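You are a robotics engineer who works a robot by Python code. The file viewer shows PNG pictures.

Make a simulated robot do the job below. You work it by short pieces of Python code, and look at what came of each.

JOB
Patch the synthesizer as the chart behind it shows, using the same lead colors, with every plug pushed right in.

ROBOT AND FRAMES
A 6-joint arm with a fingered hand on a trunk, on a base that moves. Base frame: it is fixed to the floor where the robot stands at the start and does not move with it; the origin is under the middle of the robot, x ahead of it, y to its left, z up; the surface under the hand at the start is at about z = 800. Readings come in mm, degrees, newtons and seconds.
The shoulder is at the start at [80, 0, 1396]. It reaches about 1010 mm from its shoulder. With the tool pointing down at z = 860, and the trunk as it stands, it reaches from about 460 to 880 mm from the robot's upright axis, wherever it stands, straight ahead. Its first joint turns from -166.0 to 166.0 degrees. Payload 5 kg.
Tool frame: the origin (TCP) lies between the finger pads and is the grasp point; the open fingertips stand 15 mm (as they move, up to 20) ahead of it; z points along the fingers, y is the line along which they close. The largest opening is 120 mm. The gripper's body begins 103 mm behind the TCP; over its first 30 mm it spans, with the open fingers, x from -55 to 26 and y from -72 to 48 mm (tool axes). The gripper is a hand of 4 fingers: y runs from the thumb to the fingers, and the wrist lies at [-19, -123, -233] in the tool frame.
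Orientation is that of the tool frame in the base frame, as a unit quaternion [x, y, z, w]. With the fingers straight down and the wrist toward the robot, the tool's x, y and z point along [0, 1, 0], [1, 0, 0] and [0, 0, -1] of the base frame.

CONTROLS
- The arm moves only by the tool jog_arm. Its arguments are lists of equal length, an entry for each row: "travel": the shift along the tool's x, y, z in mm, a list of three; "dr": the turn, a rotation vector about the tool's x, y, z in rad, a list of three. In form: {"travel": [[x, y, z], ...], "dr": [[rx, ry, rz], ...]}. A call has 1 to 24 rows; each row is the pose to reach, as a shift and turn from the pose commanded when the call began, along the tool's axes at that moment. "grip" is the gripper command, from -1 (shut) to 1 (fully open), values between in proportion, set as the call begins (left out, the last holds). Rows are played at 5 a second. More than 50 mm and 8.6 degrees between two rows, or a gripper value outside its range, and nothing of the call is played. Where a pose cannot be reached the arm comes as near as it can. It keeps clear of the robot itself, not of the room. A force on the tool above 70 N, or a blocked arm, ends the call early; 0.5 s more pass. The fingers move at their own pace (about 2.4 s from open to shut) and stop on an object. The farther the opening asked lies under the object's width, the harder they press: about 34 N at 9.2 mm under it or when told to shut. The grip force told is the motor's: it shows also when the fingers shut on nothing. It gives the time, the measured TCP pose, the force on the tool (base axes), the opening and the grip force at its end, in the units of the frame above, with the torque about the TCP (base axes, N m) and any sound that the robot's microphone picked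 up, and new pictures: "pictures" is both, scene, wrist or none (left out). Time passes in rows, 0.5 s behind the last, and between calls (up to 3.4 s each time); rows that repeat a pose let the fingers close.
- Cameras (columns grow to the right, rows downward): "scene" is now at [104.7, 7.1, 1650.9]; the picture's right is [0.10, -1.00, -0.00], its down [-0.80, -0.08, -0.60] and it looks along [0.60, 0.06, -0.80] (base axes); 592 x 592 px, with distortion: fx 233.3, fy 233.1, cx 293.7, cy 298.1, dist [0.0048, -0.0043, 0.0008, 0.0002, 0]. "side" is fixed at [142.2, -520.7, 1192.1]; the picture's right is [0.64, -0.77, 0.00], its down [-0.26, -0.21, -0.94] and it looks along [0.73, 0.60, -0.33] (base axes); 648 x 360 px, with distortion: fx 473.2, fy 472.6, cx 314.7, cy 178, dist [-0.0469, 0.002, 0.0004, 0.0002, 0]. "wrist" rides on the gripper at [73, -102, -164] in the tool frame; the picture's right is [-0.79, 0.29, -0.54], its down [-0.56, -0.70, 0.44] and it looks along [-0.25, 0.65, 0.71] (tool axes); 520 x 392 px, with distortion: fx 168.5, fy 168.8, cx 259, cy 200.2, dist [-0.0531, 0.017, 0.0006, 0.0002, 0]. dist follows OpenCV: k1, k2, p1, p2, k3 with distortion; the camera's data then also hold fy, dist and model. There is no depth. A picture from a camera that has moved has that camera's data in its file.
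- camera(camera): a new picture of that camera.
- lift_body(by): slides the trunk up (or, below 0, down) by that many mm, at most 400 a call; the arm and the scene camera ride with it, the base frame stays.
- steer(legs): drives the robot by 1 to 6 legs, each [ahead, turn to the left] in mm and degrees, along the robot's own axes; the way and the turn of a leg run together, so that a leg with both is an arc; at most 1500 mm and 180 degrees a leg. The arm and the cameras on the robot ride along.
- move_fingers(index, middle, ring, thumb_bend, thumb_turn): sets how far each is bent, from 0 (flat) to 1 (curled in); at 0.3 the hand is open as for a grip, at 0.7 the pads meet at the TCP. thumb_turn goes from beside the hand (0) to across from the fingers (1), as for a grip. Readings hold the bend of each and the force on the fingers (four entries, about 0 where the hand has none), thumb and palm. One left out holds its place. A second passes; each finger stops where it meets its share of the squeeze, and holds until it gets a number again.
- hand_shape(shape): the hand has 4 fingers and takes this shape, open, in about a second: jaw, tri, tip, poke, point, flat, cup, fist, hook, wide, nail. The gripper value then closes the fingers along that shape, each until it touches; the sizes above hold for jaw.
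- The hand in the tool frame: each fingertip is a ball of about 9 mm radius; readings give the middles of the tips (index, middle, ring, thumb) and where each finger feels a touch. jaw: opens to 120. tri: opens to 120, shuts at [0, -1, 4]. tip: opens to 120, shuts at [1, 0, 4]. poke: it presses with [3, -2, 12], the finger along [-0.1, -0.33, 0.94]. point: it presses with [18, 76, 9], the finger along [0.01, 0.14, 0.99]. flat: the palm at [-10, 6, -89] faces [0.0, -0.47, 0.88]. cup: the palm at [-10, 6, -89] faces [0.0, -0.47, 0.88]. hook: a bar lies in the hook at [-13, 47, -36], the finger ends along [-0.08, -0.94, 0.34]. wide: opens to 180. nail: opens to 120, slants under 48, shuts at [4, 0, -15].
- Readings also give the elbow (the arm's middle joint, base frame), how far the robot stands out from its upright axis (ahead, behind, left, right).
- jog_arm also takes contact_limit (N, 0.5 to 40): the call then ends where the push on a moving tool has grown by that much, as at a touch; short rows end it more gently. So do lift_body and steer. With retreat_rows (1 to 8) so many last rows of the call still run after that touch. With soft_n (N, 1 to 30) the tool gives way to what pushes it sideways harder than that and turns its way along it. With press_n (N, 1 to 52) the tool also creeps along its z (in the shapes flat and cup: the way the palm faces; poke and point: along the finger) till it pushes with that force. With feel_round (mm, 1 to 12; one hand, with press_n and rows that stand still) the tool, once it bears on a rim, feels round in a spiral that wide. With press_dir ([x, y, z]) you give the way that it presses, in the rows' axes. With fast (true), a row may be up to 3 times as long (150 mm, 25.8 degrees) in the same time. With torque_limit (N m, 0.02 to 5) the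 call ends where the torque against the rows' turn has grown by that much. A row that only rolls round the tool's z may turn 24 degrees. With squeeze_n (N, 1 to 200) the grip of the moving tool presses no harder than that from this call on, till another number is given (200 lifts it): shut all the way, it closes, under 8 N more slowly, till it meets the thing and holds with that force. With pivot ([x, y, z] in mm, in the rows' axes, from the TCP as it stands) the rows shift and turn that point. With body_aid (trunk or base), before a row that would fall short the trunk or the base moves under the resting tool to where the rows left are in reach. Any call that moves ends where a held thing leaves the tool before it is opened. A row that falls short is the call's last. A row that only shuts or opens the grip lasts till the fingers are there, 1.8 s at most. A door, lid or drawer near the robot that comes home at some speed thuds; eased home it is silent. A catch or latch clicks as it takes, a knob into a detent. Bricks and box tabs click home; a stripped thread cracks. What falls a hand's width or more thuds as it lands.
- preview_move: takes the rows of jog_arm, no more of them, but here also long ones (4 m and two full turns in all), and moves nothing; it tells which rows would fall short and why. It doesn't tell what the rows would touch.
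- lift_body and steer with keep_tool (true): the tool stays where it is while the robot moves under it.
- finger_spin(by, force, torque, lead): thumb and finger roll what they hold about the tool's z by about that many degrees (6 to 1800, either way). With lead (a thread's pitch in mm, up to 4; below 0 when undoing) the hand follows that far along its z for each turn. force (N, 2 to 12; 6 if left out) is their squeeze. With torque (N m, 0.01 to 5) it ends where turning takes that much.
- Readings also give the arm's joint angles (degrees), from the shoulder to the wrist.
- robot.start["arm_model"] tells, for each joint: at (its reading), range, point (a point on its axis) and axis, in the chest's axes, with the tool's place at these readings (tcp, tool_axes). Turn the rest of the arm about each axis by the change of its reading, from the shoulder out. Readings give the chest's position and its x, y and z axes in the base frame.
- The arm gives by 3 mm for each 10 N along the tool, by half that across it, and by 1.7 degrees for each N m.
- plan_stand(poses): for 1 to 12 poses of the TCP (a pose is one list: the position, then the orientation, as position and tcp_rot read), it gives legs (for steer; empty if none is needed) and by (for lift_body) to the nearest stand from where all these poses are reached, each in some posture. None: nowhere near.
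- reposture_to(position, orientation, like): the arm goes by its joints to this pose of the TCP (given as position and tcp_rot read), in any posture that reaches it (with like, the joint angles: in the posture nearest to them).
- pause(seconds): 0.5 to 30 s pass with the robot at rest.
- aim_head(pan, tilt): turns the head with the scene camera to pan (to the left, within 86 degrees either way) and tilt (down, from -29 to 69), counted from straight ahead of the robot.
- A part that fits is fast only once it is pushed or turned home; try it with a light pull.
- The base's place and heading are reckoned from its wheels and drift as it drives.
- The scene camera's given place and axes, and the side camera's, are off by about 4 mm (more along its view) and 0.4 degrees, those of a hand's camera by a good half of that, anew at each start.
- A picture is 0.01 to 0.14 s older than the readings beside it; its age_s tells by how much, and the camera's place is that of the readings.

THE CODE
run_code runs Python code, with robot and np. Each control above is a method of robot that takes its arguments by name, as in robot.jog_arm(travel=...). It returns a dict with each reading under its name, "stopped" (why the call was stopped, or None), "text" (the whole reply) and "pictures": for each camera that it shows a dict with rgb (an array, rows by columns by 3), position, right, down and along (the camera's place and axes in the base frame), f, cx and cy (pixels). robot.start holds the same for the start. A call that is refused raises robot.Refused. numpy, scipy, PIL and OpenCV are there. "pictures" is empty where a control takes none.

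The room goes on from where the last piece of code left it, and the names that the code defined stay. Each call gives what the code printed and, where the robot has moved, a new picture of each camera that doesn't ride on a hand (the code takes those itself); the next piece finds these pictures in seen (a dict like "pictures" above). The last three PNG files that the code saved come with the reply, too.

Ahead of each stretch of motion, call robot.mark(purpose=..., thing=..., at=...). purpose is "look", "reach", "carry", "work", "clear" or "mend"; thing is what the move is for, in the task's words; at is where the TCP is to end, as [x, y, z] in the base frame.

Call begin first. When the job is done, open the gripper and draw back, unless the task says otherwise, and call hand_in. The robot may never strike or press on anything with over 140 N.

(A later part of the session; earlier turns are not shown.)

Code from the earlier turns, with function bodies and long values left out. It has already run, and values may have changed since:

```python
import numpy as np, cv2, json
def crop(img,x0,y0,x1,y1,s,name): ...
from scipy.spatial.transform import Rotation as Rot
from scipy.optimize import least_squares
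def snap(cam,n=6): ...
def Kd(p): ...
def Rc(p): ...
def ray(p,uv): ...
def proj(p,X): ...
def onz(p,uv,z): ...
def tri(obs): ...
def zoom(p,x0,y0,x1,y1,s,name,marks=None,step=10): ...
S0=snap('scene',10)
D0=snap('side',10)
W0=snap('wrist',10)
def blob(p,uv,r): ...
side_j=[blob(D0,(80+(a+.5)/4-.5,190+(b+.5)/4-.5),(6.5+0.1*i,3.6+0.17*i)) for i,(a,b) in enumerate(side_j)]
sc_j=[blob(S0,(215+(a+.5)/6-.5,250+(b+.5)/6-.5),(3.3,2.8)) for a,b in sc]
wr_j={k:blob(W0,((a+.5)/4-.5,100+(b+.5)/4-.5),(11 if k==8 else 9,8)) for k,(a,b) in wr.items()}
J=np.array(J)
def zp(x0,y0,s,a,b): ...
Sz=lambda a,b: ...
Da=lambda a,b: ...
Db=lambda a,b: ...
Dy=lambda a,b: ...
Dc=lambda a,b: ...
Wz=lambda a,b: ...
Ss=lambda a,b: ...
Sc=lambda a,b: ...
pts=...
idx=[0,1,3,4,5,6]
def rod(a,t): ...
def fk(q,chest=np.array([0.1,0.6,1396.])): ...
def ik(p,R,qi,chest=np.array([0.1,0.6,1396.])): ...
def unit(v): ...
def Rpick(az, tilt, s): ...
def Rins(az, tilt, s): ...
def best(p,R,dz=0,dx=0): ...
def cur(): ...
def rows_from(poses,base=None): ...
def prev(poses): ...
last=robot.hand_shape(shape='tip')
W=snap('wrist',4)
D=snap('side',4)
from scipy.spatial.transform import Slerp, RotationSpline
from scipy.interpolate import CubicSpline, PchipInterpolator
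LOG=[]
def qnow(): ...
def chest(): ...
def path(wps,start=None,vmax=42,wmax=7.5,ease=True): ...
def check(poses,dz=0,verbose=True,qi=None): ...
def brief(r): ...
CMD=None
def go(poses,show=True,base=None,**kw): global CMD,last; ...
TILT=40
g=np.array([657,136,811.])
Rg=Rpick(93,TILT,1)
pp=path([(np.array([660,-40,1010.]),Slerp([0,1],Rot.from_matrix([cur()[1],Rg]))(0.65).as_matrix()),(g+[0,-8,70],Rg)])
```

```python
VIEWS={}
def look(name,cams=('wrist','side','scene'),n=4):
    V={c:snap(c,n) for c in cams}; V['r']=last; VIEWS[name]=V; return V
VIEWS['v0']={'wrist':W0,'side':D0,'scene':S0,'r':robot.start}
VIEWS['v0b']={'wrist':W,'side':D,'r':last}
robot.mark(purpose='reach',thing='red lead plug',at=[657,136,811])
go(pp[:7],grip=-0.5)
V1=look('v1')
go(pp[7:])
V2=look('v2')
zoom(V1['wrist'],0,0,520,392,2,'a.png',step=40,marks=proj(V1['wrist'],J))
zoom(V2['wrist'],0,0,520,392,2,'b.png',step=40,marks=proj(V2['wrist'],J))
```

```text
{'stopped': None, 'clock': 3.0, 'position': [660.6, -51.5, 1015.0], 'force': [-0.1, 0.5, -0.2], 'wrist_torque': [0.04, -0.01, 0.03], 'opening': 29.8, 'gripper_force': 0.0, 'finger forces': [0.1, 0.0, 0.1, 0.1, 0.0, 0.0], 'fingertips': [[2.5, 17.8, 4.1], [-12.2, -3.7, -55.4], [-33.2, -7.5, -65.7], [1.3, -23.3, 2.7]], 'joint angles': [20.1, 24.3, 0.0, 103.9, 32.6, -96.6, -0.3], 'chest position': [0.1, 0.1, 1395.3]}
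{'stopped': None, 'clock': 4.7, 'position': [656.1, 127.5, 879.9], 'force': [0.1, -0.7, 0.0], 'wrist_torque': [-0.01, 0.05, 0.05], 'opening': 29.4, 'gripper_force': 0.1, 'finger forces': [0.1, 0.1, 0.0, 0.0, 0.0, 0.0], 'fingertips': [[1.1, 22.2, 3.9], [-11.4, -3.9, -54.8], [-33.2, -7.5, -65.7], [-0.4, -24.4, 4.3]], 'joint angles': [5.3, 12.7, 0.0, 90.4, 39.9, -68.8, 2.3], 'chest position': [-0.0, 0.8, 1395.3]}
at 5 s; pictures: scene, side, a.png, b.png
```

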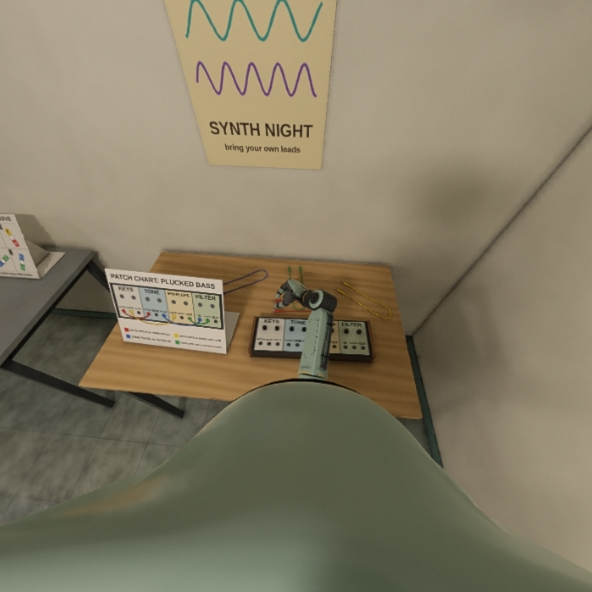

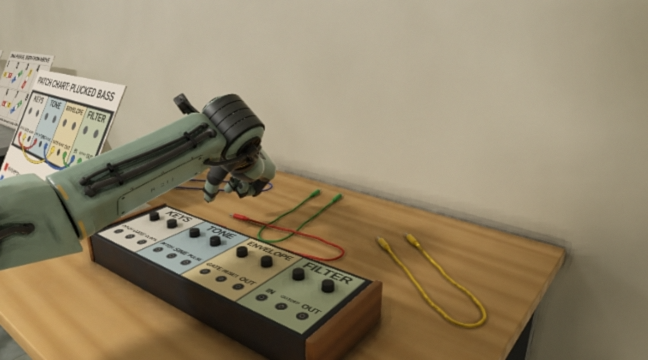

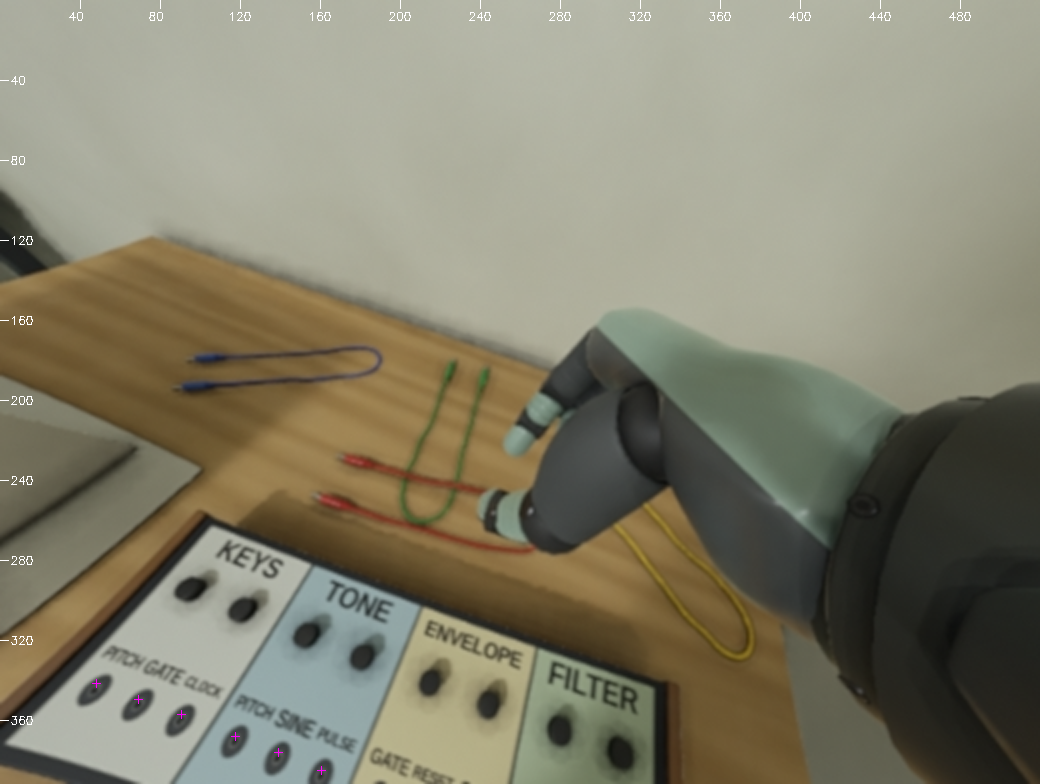

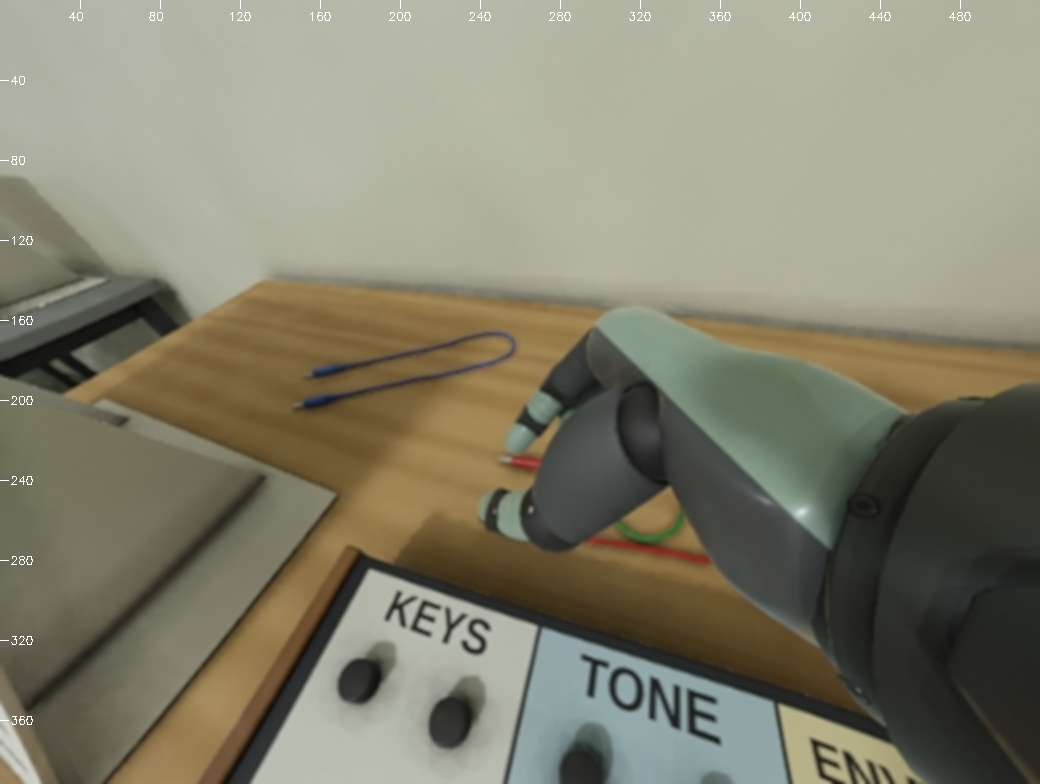

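```python
zoom(V1['wrist'],140,165,280,285,9,'a.png')
zoom(V1['wrist'],0,250,350,392,4,'b.png',step=20)
zoom(V2['wrist'],130,150,400,392,4,'c.png',step=20)
```

```text
at 5 s; pictures: a.png, b.png, c.png
```

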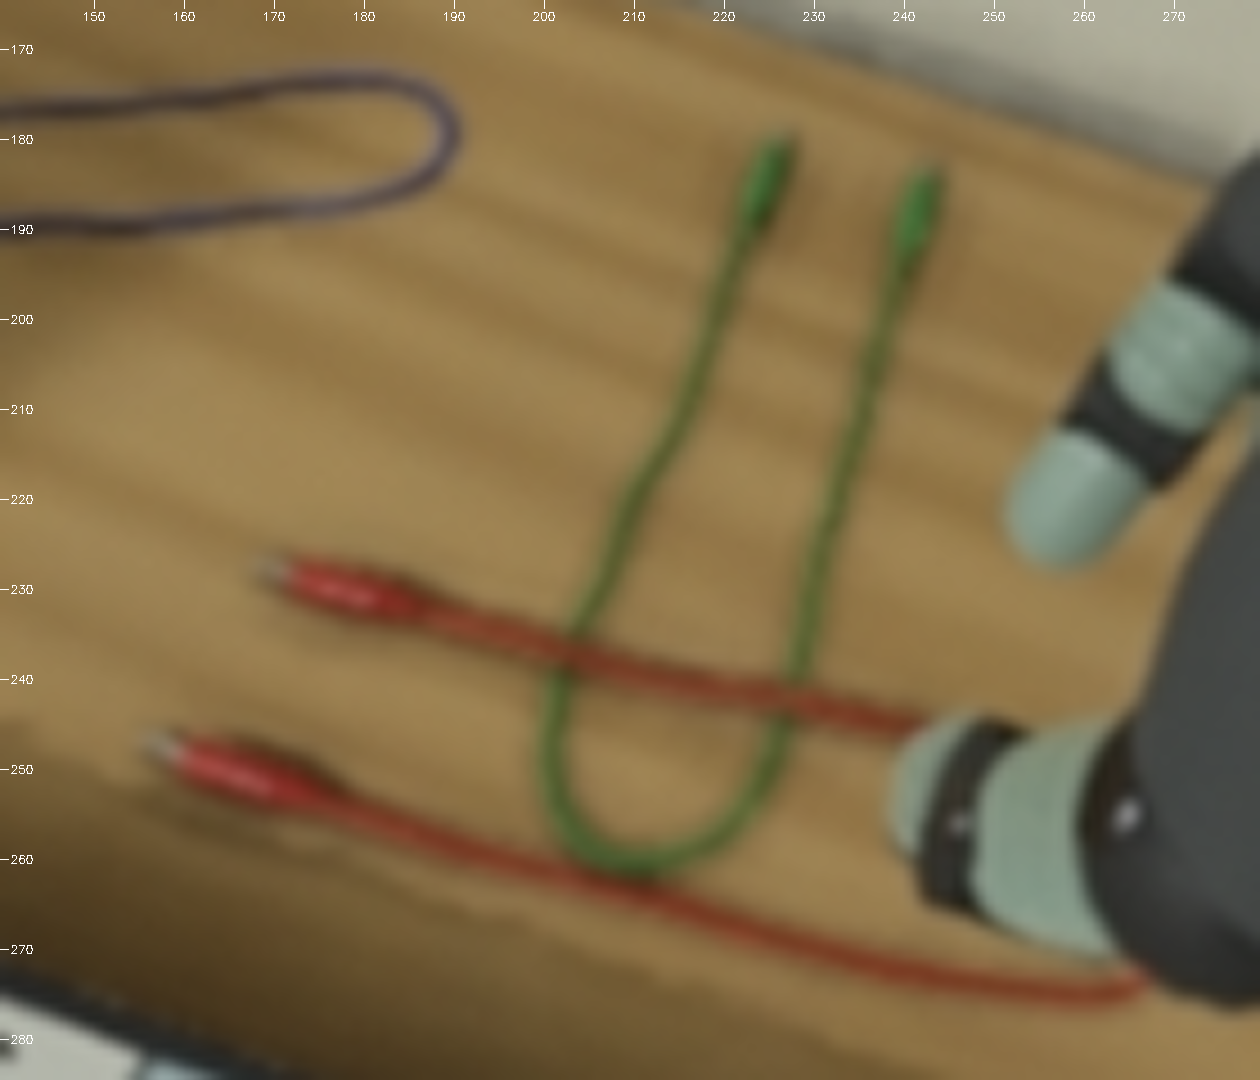

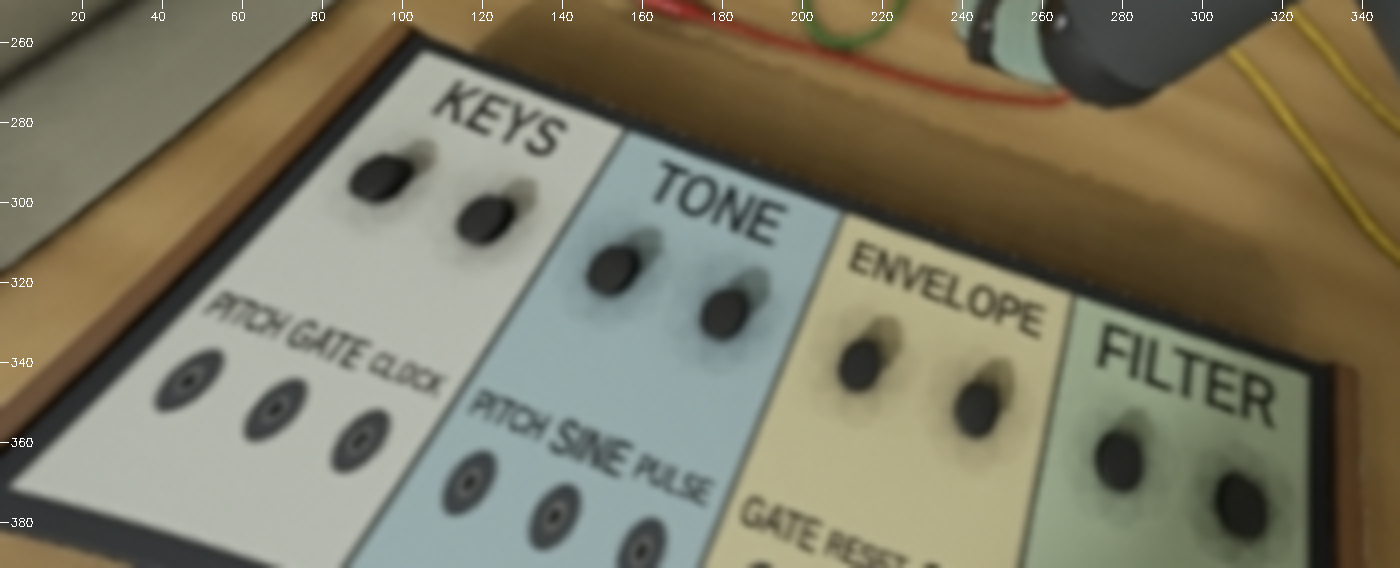

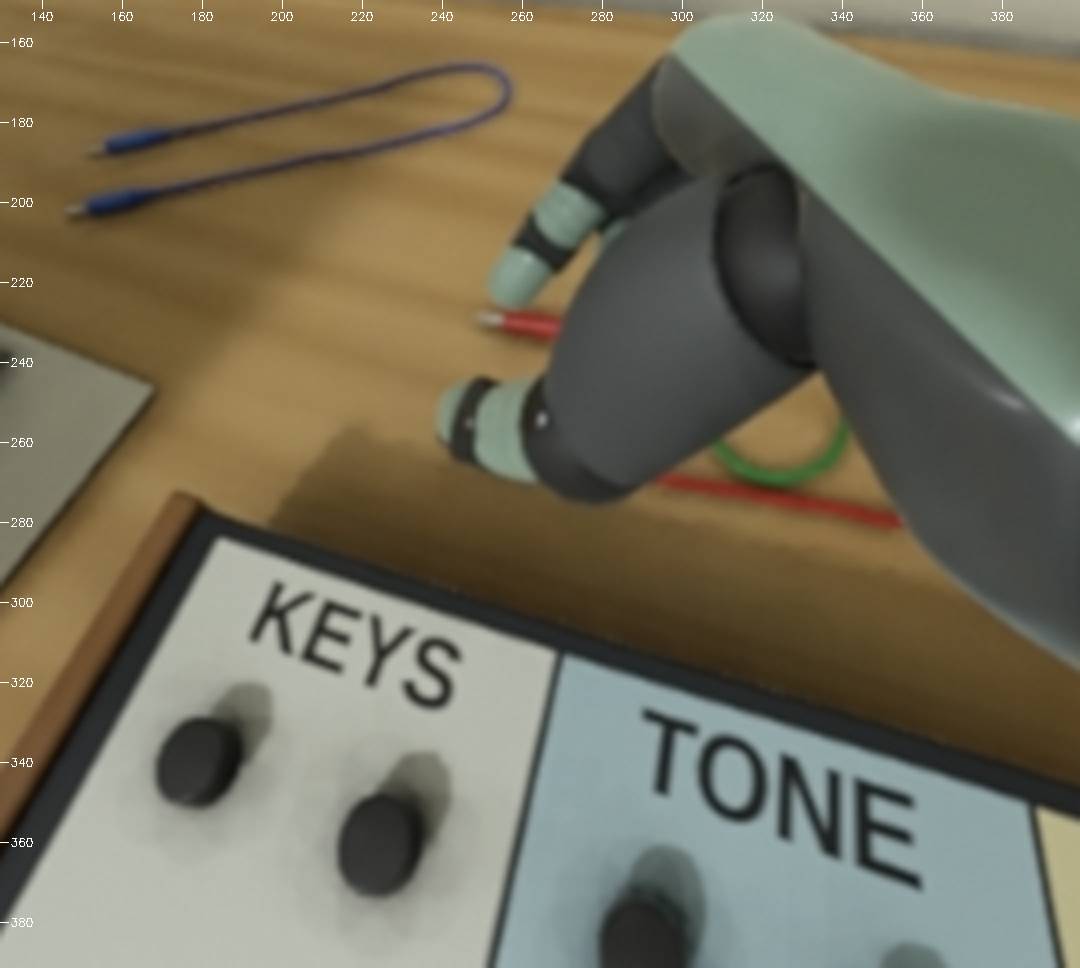

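```python
OBS=[]  # (pic, camname, viewname, pointname, uv, sigma)
def add(view,cam,name,uv,sig=0.5): OBS.append((VIEWS[view][cam],cam,view,name,np.array(uv,float),sig))
for i in range(12): add('v0','side','J%d'%i,side_j[i],0.25)
for i in range(11): add('v0','scene','J%d'%i,sc_j[i],0.25)
for i,uv in wr_j.items(): add('v0','wrist','J%d'%i,uv,0.35)
W1a=lambda a,b:zp(140,165,9,a,b); W1b=lambda a,b:zp(0,250,4,a,b); W2c=lambda a,b:zp(130,150,4,a,b)
for i,(a,b) in enumerate([(188,381),(274,410),(359,441),(469,483),(554,516),(642,550)]): add('v1','wrist','J%d'%i,W1b(a,b),0.35)
# panel back corners and dividers B0..B4, front F0..F4
for n,uv in dict(B0=Da(346,67),B1=Da(499,128),B2=Da(678,190),B3=Da(891,273),B4=Da(1141,358),F0=Da(70,175),F1=Da(218,249),F2=Da(403,340),F3=Da(622,445),F4=Da(887,577)).items(): add('v0','side',n,uv,0.7)
for n,uv in dict(B0=Ss(263,406),B1=Ss(418,413),B2=Ss(580,419),B3=Ss(741,425),B4=Ss(901,430),F0=Ss(236,598),F1=Ss(408,605),F2=Ss(581,612),F3=Ss(752,619)).items(): add('v0','scene',n,uv,0.5)
for n,uv in dict(B2=Wz(181,515),B3=Wz(425,614),B4=Wz(628,697),F3=Wz(98,976),F4=Wz(424,1034)).items(): add('v0','wrist',n,uv,0.6)
for n,uv in dict(B0=W1b(421,50),B1=W1b(627,129),B2=W1b(844,212),B3=W1b(1074,295),B4=W1b(1310,376),F0=W1b(8,487)).items(): add('v1','wrist',n,uv,0.6)
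for n,uv in dict(B0=W2c(217,536),B1=W2c(561,653),B2=W2c(1032,804)).items(): add('v2','wrist',n,uv,0.6)
# knob silhouettes (centre of the cylinder)
for i,(a,b) in enumerate([(296,104),(367,135),(458,171),(541,205),(647,247),(746,286),(873,336),(992,383)]): add('v0','side','K%d'%i,Da(a,b),0.5)
for i,(a,b) in enumerate([(297,466),(372,469),(459,473),(535,476),(623,480),(699,483),(788,487),(864,490)]): add('v0','scene','K%d'%i,Ss(a,b),0.4)
for i,(a,b) in {4:(133,639),5:(269,684),6:(410,732),7:(514,773)}.items(): add('v0','wrist','K%d'%i,Wz(a,b),0.5)
for i,(a,b) in enumerate([(380,178),(485,219),(613,270),(724,314),(860,365),(976,409),(1119,461),(1241,507)]): add('v1','wrist','K%d'%i,W1b(a,b),0.5)
for i,(a,b) in enumerate([(198,762),(380,845)]): add('v2','wrist','K%d'%i,W2c(a,b),0.6)
cn={id(S0):'scene',id(D0):'side',id(W0):'wrist'}
for k,o in pts.items():
    if k.startswith(('red','y','g')):
        for p,uv in o: add('v0',cn[id(p)],k,uv,0.8)
add('v1','wrist','redfar_front',W1a(290,577),0.7); add('v2','wrist','redfar_front',W2c(503,320),0.7)
add('v1','wrist','redfar_back',W1a(425,612),1)
add('v1','wrist','g1_front',W1a(777,150),0.8); add('v1','wrist','g2_front',W1a(924,182),0.8)
add('v1','wrist','rednear_front',W1a(181,752),0.7); add('v0','scene','rednear_front',Sz(120,504),0.6)
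add('v1','wrist','rednear_back',W1a(340,797),1); add('v0','scene','rednear_back',Sz(205,507),1); add('v0','wrist','rednear_back',Wz(84,317),1)
for n,a,b in [('b1_front',Dc(117,215),W2c(88,208)),('b1_back',Dc(265,220),W2c(153,195)),('b2_front',Dc(208,136),W2c(106,147)),('b2_back',Dc(355,143),W2c(168,135))]:
    add('v0','side',n,a,0.8); add('v2','wrist',n,b,0.8)
add('v2','wrist','standc',W2c(158,387),0.6); add('v1','wrist','standc',(100.7,234.2),0.7); add('v0','scene','standc',Sc(1017,403),0.6)
TOOLPTS=[('v1',np.array([1.2,22.5,4.0]),W1a(1062,513),0.7)]
def corr(p,c6,n6=None):
    R=Rc(p); q=dict(p)
    q['position']=p['position']+R@c6[:3]; R=R@Rot.from_rotvec(np.radians(c6[3:])).as_matrix()
    if n6 is not None:
        q['position']=q['position']+n6[:3]; R=Rot.from_rotvec(np.radians(n6[3:])).as_matrix()@R
    q['right'],q['down'],q['along']=R.T; return q
def smodel(n,s):
    # s: x,y,z,yaw, module pitch, jack pitch, back, front, knob x, knob pitch, knob z
    i=int(n[1:])
    if n[0]=='J': l=[0,-((i//3-1.5)*s[4]+(i%3-1)*s[5]),0]
    if n[0]=='B': l=[s[6],-(i-2)*s[4],0]
    if n[0]=='F': l=[s[7],-(i-2)*s[4],0]
    if n[0]=='K': l=[s[8],-((i//2-1.5)*s[4]+(i%2-.5)*s[9]),s[10]]
    return s[:3]+Rot.from_euler('z',s[3],degrees=True).apply(l)
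def BA(verbose=True):
    global CAL,SYN,PTS,JK,NOISE
    free=sorted({o[3] for o in OBS if o[3][0] not in 'JBFK'})
    wv=sorted({o[2] for o in OBS if o[1]=='wrist'})
    x0=np.r_[np.zeros(18),[488,-19,853,3,105,32,112,-27,63,46,7],np.zeros(6*len(wv)),np.concatenate([tri([(o[0],o[4]) for o in OBS if o[3]==n])[0] for n in free])]
    groups={}
    for o in OBS: groups.setdefault((o[1],o[2]),[]).append(o)
    def un(x):
        return dict(side=x[:6],scene=x[6:12],wrist=x[12:18]),x[18:29],{v:x[29+6*i:35+6*i] for i,v in enumerate(wv)},{n:x[29+6*len(wv)+3*i:][:3] for i,n in enumerate(free)}
    def f(x,det=False):
        C,s,N,Pn=un(x); r=[]; D={}
        for (cam,v),os in groups.items():
            q=corr(os[0][0],C[cam],N[v] if cam=='wrist' else None)
            X=[Pn[o[3]] if o[3] in Pn else smodel(o[3],s) for o in os]
            e=proj(q,X)-np.array([o[4] for o in os]); D[(cam,v)]=np.sqrt((e**2).mean()).round(2)
            r.append((e/np.array([o[5] for o in os])[:,None]).ravel())
        for v,tp,uv,sg in TOOLPTS:
            rr=VIEWS[v]['r']; X=np.array(rr['position'])+Rot.from_quat(rr['tcp_rot']).apply(tp)
            e=proj(corr(VIEWS[v]['wrist'],C['wrist']),X)[0]-uv; r.append(e/sg); D[('tool',v)]=e.round(2)
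        r+= [C['side']/[3,3,6,.3,.3,.3],C['scene']/[3,3,6,.3,.3,.3],C['wrist']/[1.8,1.8,3.5,.2,.2,.2]]+[N[v]/[.5,.5,.5,.1,.1,.1] for v in wv]
        return D if det else np.concatenate(r)
    s=least_squares(f,x0,loss='soft_l1',f_scale=2)
    CAL,SYN,NOISE,PTS=un(s.x); JK=np.array([smodel('J%d'%i,SYN) for i in range(12)])
    cov=np.linalg.inv(s.jac.T@s.jac); sd=np.sqrt(np.diag(cov))
    if verbose:
        print(f(s.x,True)); print({k:v.round(2) for k,v in CAL.items()}); print('syn',SYN.round(1),'sd',sd[18:22].round(2)); print({k:v.round(2) for k,v in NOISE.items()})
        for k,v in PTS.items(): print(k,v.round(1))
        print(JK.round(1))
BA()
```

```text
{('side', 'v0'): np.float64(0.27), ('scene', 'v0'): np.float64(0.23), ('wrist', 'v0'): np.float64(0.33), ('wrist', 'v1'): np.float64(0.24), ('wrist', 'v2'): np.float64(0.15), ('tool', 'v1'): array([0.29, 0.1 ])}
{'side': array([ 0.84, -0.44,  2.62, -0.19, -0.04,  0.06]), 'scene': array([ 0.78,  1.49, -0.22, -0.3 ,  0.02, -0.18]), 'wrist': array([ 1.81,  0.3 , -1.38, -0.17,  0.17,  0.06])}
syn [484.2 -21.9 853.    3.1 105.   32.  110.6 -25.6  64.   48.1   5.1] sd [1.39 1.   2.57 0.1 ]
{'v0': array([ 0.04, -0.05,  0.05, -0.02, -0.02,  0.01]), 'v1': array([-0.23,  0.21,  0.05,  0.02,  0.06, -0.06]), 'v2': array([ 0.18, -0.13, -0.09, -0.02, -0.01,  0.02])}
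b1_back [730.1 380.3 803.9]
b1_front [712.2 414.8 802.2]
b2_back [778.1 411.7 802.5]
b2_front [759.4 447.2 801.5]
g1_back [886.3 105.9 800.5]
g1_front [923.7 111.7 801.2]
g2_back [895.1  50.7 801.1]
g2_front [932.8  57.5 802.3]
redfar_back [713.4 119.  804.3]
redfar_front [708.3 156.4 803.7]
rednear_back [659.2 108.7 806.8]
rednear_front [655.5 151.2 802.1]
standc [631.9 290.9 803.4]
y1_back [ 782.2 -158.7  801.1]
y1_front [ 802.8 -127.2  803.6]
y2_back [ 827.3 -189.7  803.1]
y2_front [ 847.2 -159.2  803.9]
[[ 473.9  167.4  853. ]
 [ 475.6  135.4  853. ]
 [ 477.3  103.4  853. ]
 [ 479.6   62.5  853. ]
 [ 481.3   30.5  853. ]
 [ 483.    -1.4  853. ]
 [ 485.3  -42.4  853. ]
 [ 487.   -74.3  853. ]
 [ 488.7 -106.3  853. ]
 [ 491.  -147.3  853. ]
 [ 492.7 -179.2  853. ]
 [ 494.4 -211.2  853. ]]
at 5 s; pictures: none, as the robot has not moved
```

```python
PIN=np.array([1.0,-0.8,4.0])   # pinch centre in the tool frame
def C(p,cam): return corr(p,CAL[cam])
f_,b_=onz(C(V1['wrist'],'wrist'),[W1a(181,752),W1a(340,797)],803.5); print(f_,b_)
az=95; Rg=Rpick(az,TILT,1); d=np.array([np.cos(np.radians(az)),np.sin(np.radians(az)),0])
c=np.array([655.3,150.7,807.])-16*d
g=c-Rg@PIN; print(g)
go(path([(g+[0,0,16],Rg)],start=CMD,vmax=25))
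V3=look('v3')
w=C(V3['wrist'],'wrist')
zoom(w,215,195,315,285,10,'a.png',marks=proj(w,[c-[0,0,3.5],c-[0,0,3.5]+16*d]))
zoom(V3['side'],150,120,300,240,7,'b.png')
```

```text
[655.7902253  150.45607173 803.5       ] [661.27076715 107.79082286 803.5       ]
[657.78230334 131.50611358 809.42139016]
{'stopped': None, 'clock': 5.8, 'position': [657.9, 132.3, 823.9], 'force': [0.2, 0.2, -0.5], 'wrist_torque': [0.0, -0.02, 0.0], 'opening': 29.4, 'gripper_force': 0.1, 'finger forces': [0.0, 0.0, 0.0, 0.0, 0.0, 0.0], 'fingertips': [[1.1, 22.2, 3.9], [-11.4, -3.9, -54.8], [-33.2, -7.5, -65.7], [-0.4, -24.4, 4.3]], 'joint angles': [5.3, 13.1, 0.0, 80.5, 43.6, -62.7, -6.0], 'chest position': [0.1, 0.8, 1395.3]}
at 6 s; pictures: scene, side, a.png, b.png
```

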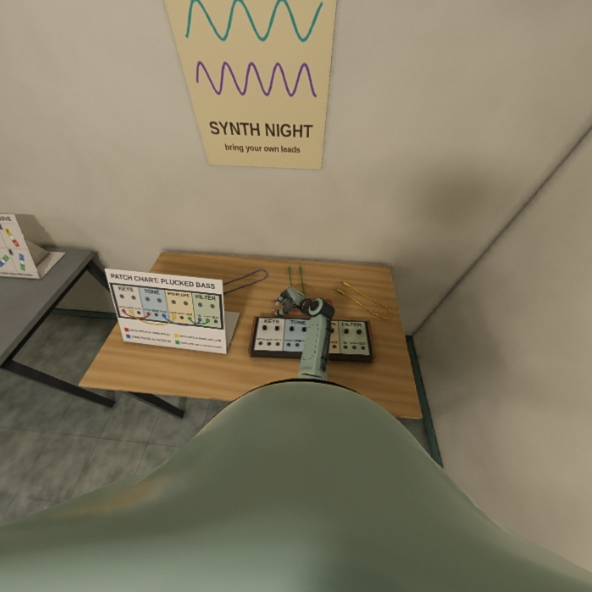

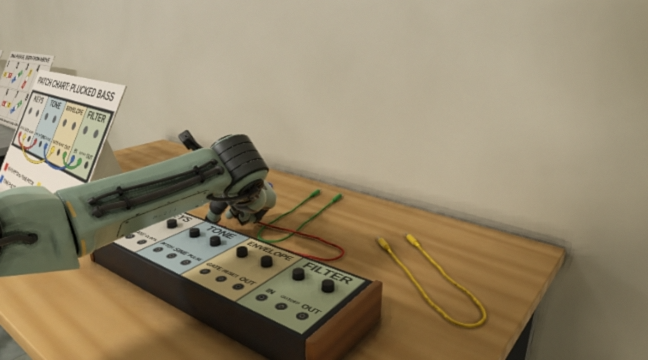

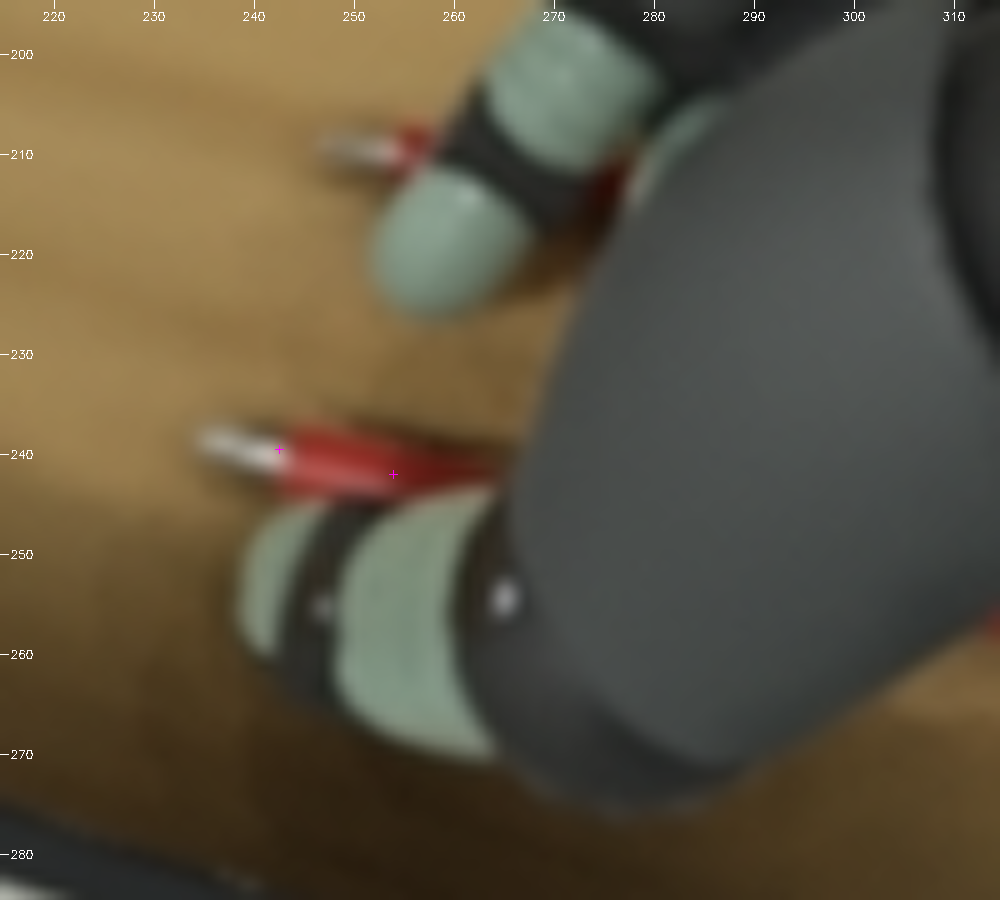

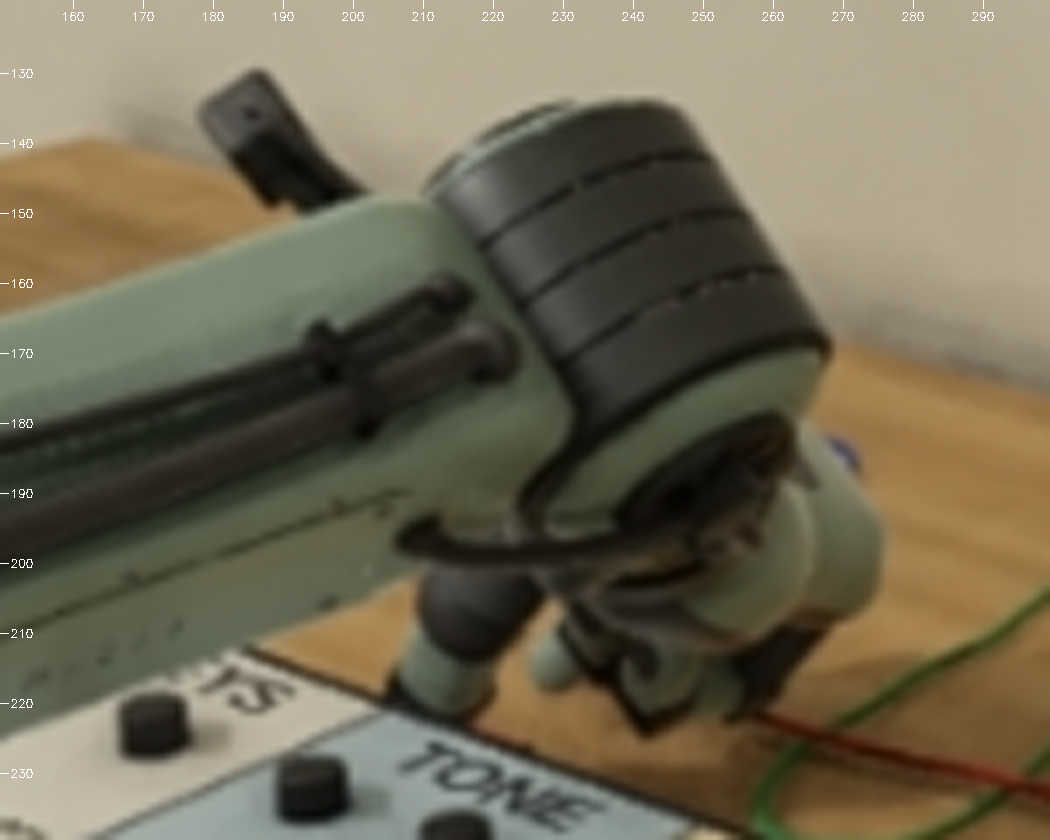

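```python
p0=CMD[0].copy()
ps=[(p0+[-0.3,-0.5,-dz],Rg) for dz in (4,8,11,13,14.5,16,17.5,19,20.5)]
r=go(ps,contact_limit=2.5)
print(last['text'])
```

```text
clock: 7.1
position: [657.6, 131.2, 816.0]
tcp_rot: [0.636, 0.691, 0.23, -0.254]
force: [0.3, -0.7, -0.4]
wrist_torque: [0.02, 0.03, -0.04]
opening: 29.5
gripper_force: 0.0
shape: tip
bend: [0.6, 0.93, 0.95, 0.61, 1.0]
finger forces: [0.0, 0.1, 0.0, 0.1, 0.0, 0.0]
fingertips: [[1.1, 22.2, 3.9], [-11.4, -3.9, -54.8], [-33.2, -7.5, -65.7], [-0.4, -24.4, 4.3]]
joint angles: [5.2, 13.2, 0.0, 79.0, 43.9, -61.6, -6.9]
elbow: [210.5, -12.5, 1008.4]
joints allow a turn about the tool's z of: [140.0, -60.0]
trunk travel left (down, up): [-675.0, 165.0]
robot x, y, heading: [2.1, 0.3, 0.1]
stands out: [715.0, 296.0, 338.0, 338.0]
chest position: [-0.0, 0.8, 1395.3]
chest axes: [[1.0, 0.0, 0.0], [0.0, 1.0, 0.0], [0.0, 0.0, 1.0]]
head pan, tilt: [5.6, 53.1]
stopped in row 4: the force on the tool changed by as much as was asked; the commanded pose now lies on the row's line, as far along as the tool got
clock: 7.1
position: [657.6, 131.2, 816.0]
tcp_rot: [0.636, 0.691, 0.23, -0.254]
force: [0.3, -0.7, -0.4]
wrist_torque: [0.02, 0.03, -0.04]
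opening: 29.5
gripper_force: 0.0
shape: tip
bend: [0.6, 0.93, 0.95, 0.61, 1.0]
finger forces: [0.0, 0.1, 0.0, 0.1, 0.0, 0.0]
fingertips: [[1.1, 22.2, 3.9], [-11.4, -3.9, -54.8], [-33.2, -7.5, -65.7], [-0.4, -24.4, 4.3]]
joint angles: [5.2, 13.2, 0.0, 79.0, 43.9, -61.6, -6.9]
elbow: [210.5, -12.5, 1008.4]
joints allow a turn about the tool's z of: [140.0, -60.0]
trunk travel left (down, up): [-675.0, 165.0]
robot x, y, heading: [2.1, 0.3, 0.1]
stands out: [715.0, 296.0, 338.0, 338.0]
chest position: [-0.0, 0.8, 1395.3]
chest axes: [[1.0, 0.0, 0.0], [0.0, 1.0, 0.0], [0.0, 0.0, 1.0]]
head pan, tilt: [5.6, 53.1]
stopped in row 4: the force on the tool changed by as much as was asked; the commanded pose now lies on the row's line, as far along as the tool got
at 7 s; pictures: scene, side
```

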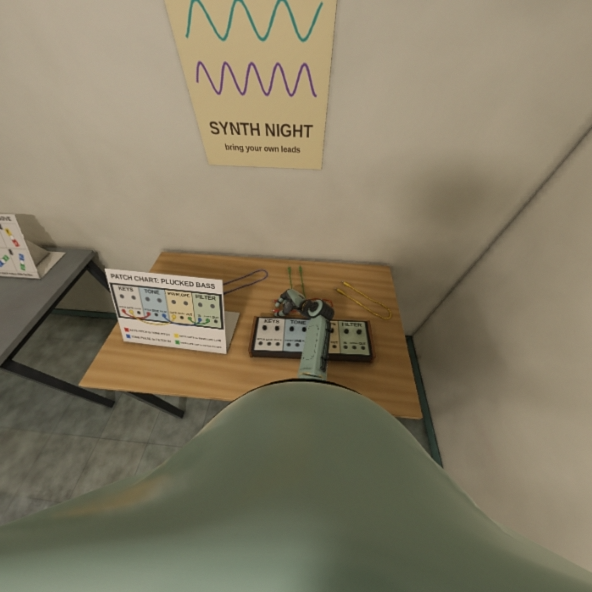

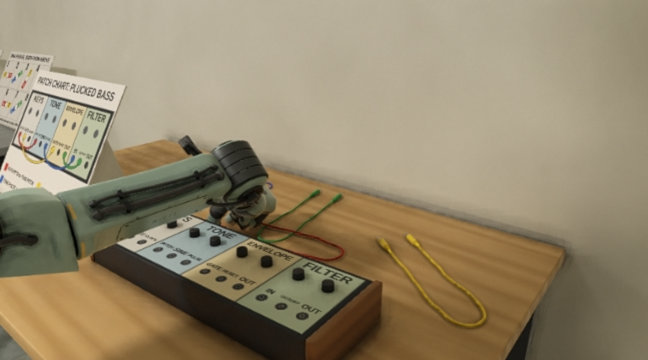

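```python
V4=look('v4',n=6)
def toolcam(view,cam):
    V=VIEWS[view]; p=C(V[cam],cam); r=V['r']; R=Rot.from_quat(r['tcp_rot']).as_matrix(); t=np.array(r['position'])
    q=dict(p); q['position']=R.T@(p['position']-t)
    for k in ('right','down','along'): q[k]=R.T@p[k]
    return q
tc=toolcam('v0b','side')
for uv,xt in [((505,30),-43),((503,39),-40),((490,35),-42),((485,43),-36),((478,15),-33)]:
    v=ray(tc,uv)[0]; X=tc['position']+v*(xt-tc['position'][0])/v[0]; print(uv,X.round(1),'height',round(X[0]*.643-X[2]*.766,1))
w=C(V4['wrist'],'wrist')
zoom(w,215,195,315,285,10,'a.png',marks=proj(w,[c-[0,0,3.5],c-[0,0,3.5]+16*d]))
p,R=cur(); sd=C(V4['side'],'side')
zoom(sd,195,180,295,245,11,'b.png',marks=proj(sd,[p+R@np.array(t) for t in last['fingertips']]))
zoom(V1['side'],200,40,380,200,6,'c.png')
```

```text
(505, 30) [-43.   52.1 -38.5] height 1.8
(503, 39) [-40.   57.9 -28.3] height -4.0
(490, 35) [-42.    9.2 -34.5] height -0.6
(485, 43) [-36.   13.4 -25.7] height -3.4
(478, 15) [-33.   -6.8 -54.6] height 20.6
at 7 s; pictures: a.png, b.png, c.png
```

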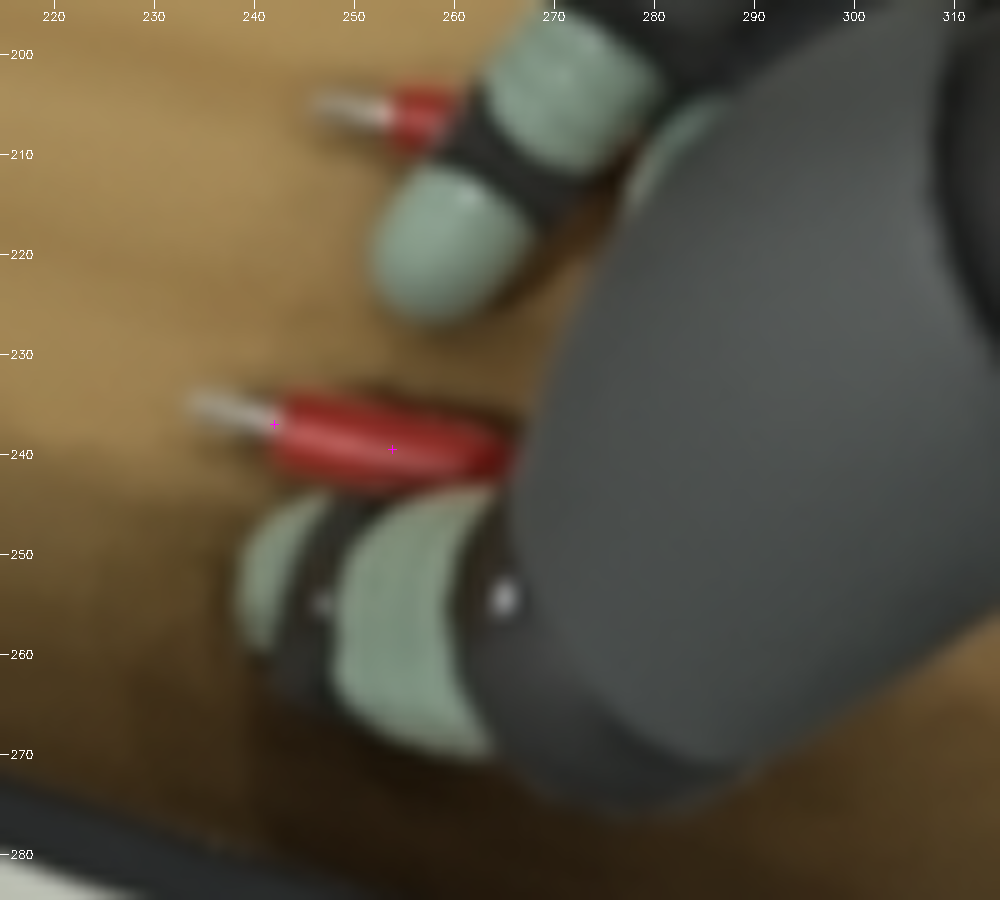

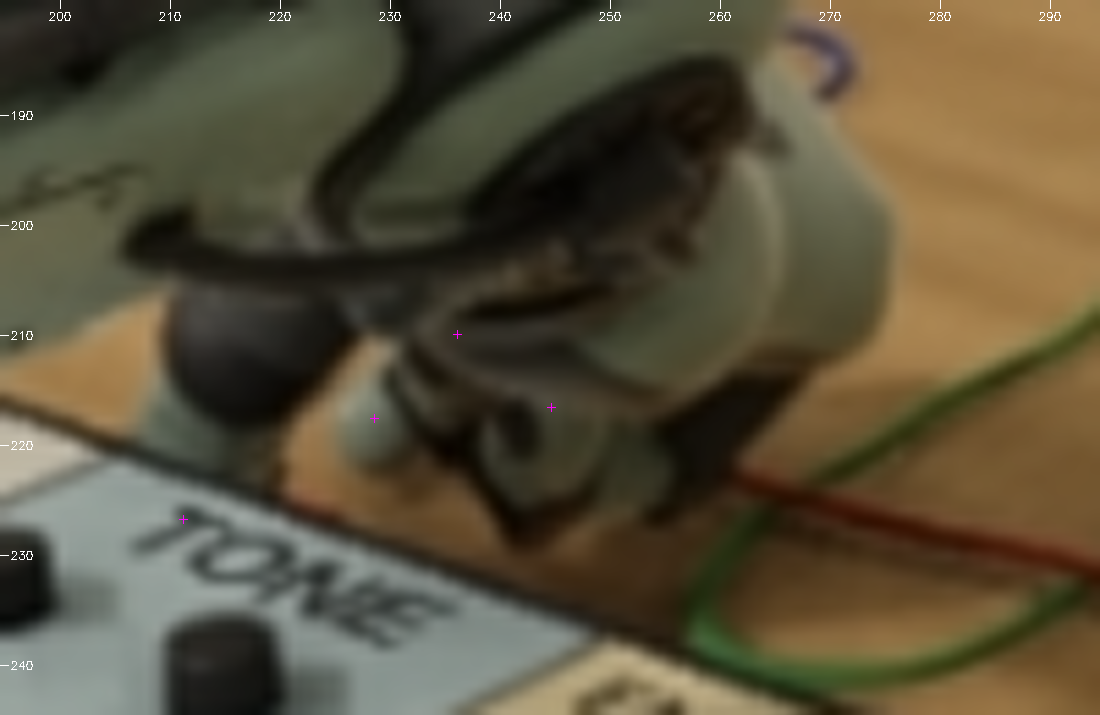

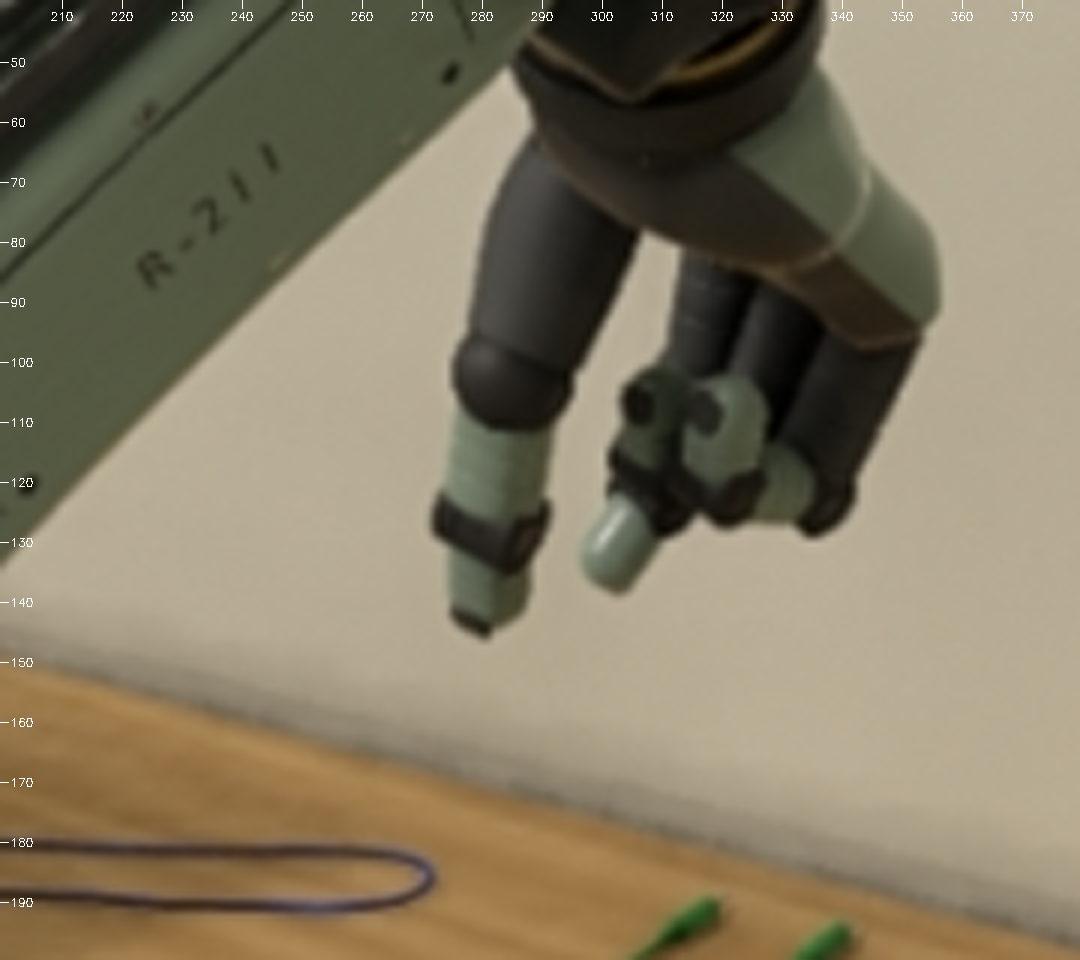

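```python
t0,t1,t4=toolcam('v0b','side'),toolcam('v1','side'),toolcam('v4','side')
for n,o in dict(PIPcap=[(t0,(507.5,30)),(t1,(339.5,123.5))],DIPcap=[(t0,(490.5,31)),(t1,(325,122))],DIPlow=[(t0,(488,42)),(t1,(322,127.5)),(t4,(242,229))],PIPlow=[(t0,(505,39)),(t1,(336,129)),(t4,(254,227))]).items():
    X,e=tri(o); print(n,X.round(1),e,'height',round(X[0]*.643-X[2]*.766,1), (cur()[0]+cur()[1]@X).round(1))
add('v3','wrist','rednear_front',(243.3,240.3),0.6); add('v4','wrist','rednear_front',(242.6,237.0),0.6)
add('v3','wrist','redfar_front',(254.3,210),0.6); add('v4','wrist','redfar_front',(253.8,206),0.6)
BA()
print(proj(C(V1['side'],'side'),[np.array(V1['r']['position'])+Rot.from_quat(V1['r']['tcp_rot']).apply(t) for t in last['fingertips']]))
zoom(V4['wrist'],100,130,520,392,3,'a.png',step=20)
```

```text
PIPcap [-49.2  36.5 -39.7] [array([-1.5, -0.6]), array([0.8, 0.8])] height -1.2 [699.3  71.3 814.5]
DIPcap [-37.7  15.3 -39. ] [array([-1.9, -0.7]), array([1., 1.])] height 5.6 [677.5  78.7 821.4]
DIPlow [-40.6   5.1 -29.8] [array([-1.2, -2.4]), array([-0.9,  3.1]), array([ 1.1, -0.9])] height -3.3 [666.9  81.5 812.6]
PIPlow [-49.8  29.  -30.9] [array([-1.7, -1. ]), array([-0.5,  1.3]), array([1.1, 0.1])] height -8.3 [691.3  75.8 807.5]
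{('side', 'v0'): np.float64(0.27), ('scene', 'v0'): np.float64(0.23), ('wrist', 'v0'): np.float64(0.33), ('wrist', 'v1'): np.float64(0.25), ('wrist', 'v2'): np.float64(0.15), ('wrist', 'v3'): np.float64(0.2), ('wrist', 'v4'): np.float64(0.15), ('tool', 'v1'): array([0.3, 0.1])}
{'side': array([ 0.9 , -0.3 ,  2.7 , -0.19, -0.04,  0.06]), 'scene': array([ 0.71,  1.51,  0.08, -0.3 ,  0.03, -0.18]), 'wrist': array([ 1.77,  0.29, -1.21, -0.18,  0.18,  0.06])}
syn [484.3 -22.  852.9   3.1 105.   32.  110.6 -25.6  64.   48.1   5.1] sd [1.37 0.98 2.45 0.1 ]
{'v0': array([ 0.04, -0.05,  0.05, -0.02, -0.02,  0.01]), 'v1': array([-0.22,  0.17,  0.05,  0.02,  0.06, -0.07]), 'v2': array([ 0.19, -0.22, -0.11, -0.03, -0.01,  0.02]), 'v3': array([ 0.12,  0.18,  0.15,  0.03, -0.03,  0.01]), 'v4': array([-0.14, -0.06, -0.12, -0.01,  0.03,  0.  ])}
b1_back [730.  379.9 803.9]
b1_front [712.2 414.2 802.2]
b2_back [777.9 411.1 802.6]
b2_front [759.2 446.5 801.5]
g1_back [886.3 105.6 800.4]
g1_front [923.7 111.5 801.1]
g2_back [895.1  50.5 801. ]
g2_front [932.8  57.3 802.2]
redfar_back [713.5 118.8 804.2]
redfar_front [708.3 156.1 803.8]
rednear_back [659.3 108.5 806.7]
rednear_front [655.4 150.  802.7]
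standc [632.  290.7 803.3]
y1_back [ 782.3 -158.8  801. ]
y1_front [ 802.9 -127.4  803.5]
y2_back [ 827.4 -189.8  802.9]
y2_front [ 847.2 -159.4  803.8]
[[ 474.   167.3  852.9]
 [ 475.7  135.3  852.9]
 [ 477.5  103.3  852.9]
 [ 479.7   62.4  852.9]
 [ 481.4   30.4  852.9]
 [ 483.2   -1.5  852.9]
 [ 485.4  -42.5  852.9]
 [ 487.1  -74.4  852.9]
 [ 488.8 -106.4  852.9]
 [ 491.1 -147.3  852.9]
 [ 492.8 -179.3  852.9]
 [ 494.5 -211.3  852.9]]
[[300.75596974 131.69200245]
 [308.48152992 106.21458777]
 [320.54978746 108.11325239]
 [281.41951299 138.37661884]]
at 7 s; pictures: a.png
```

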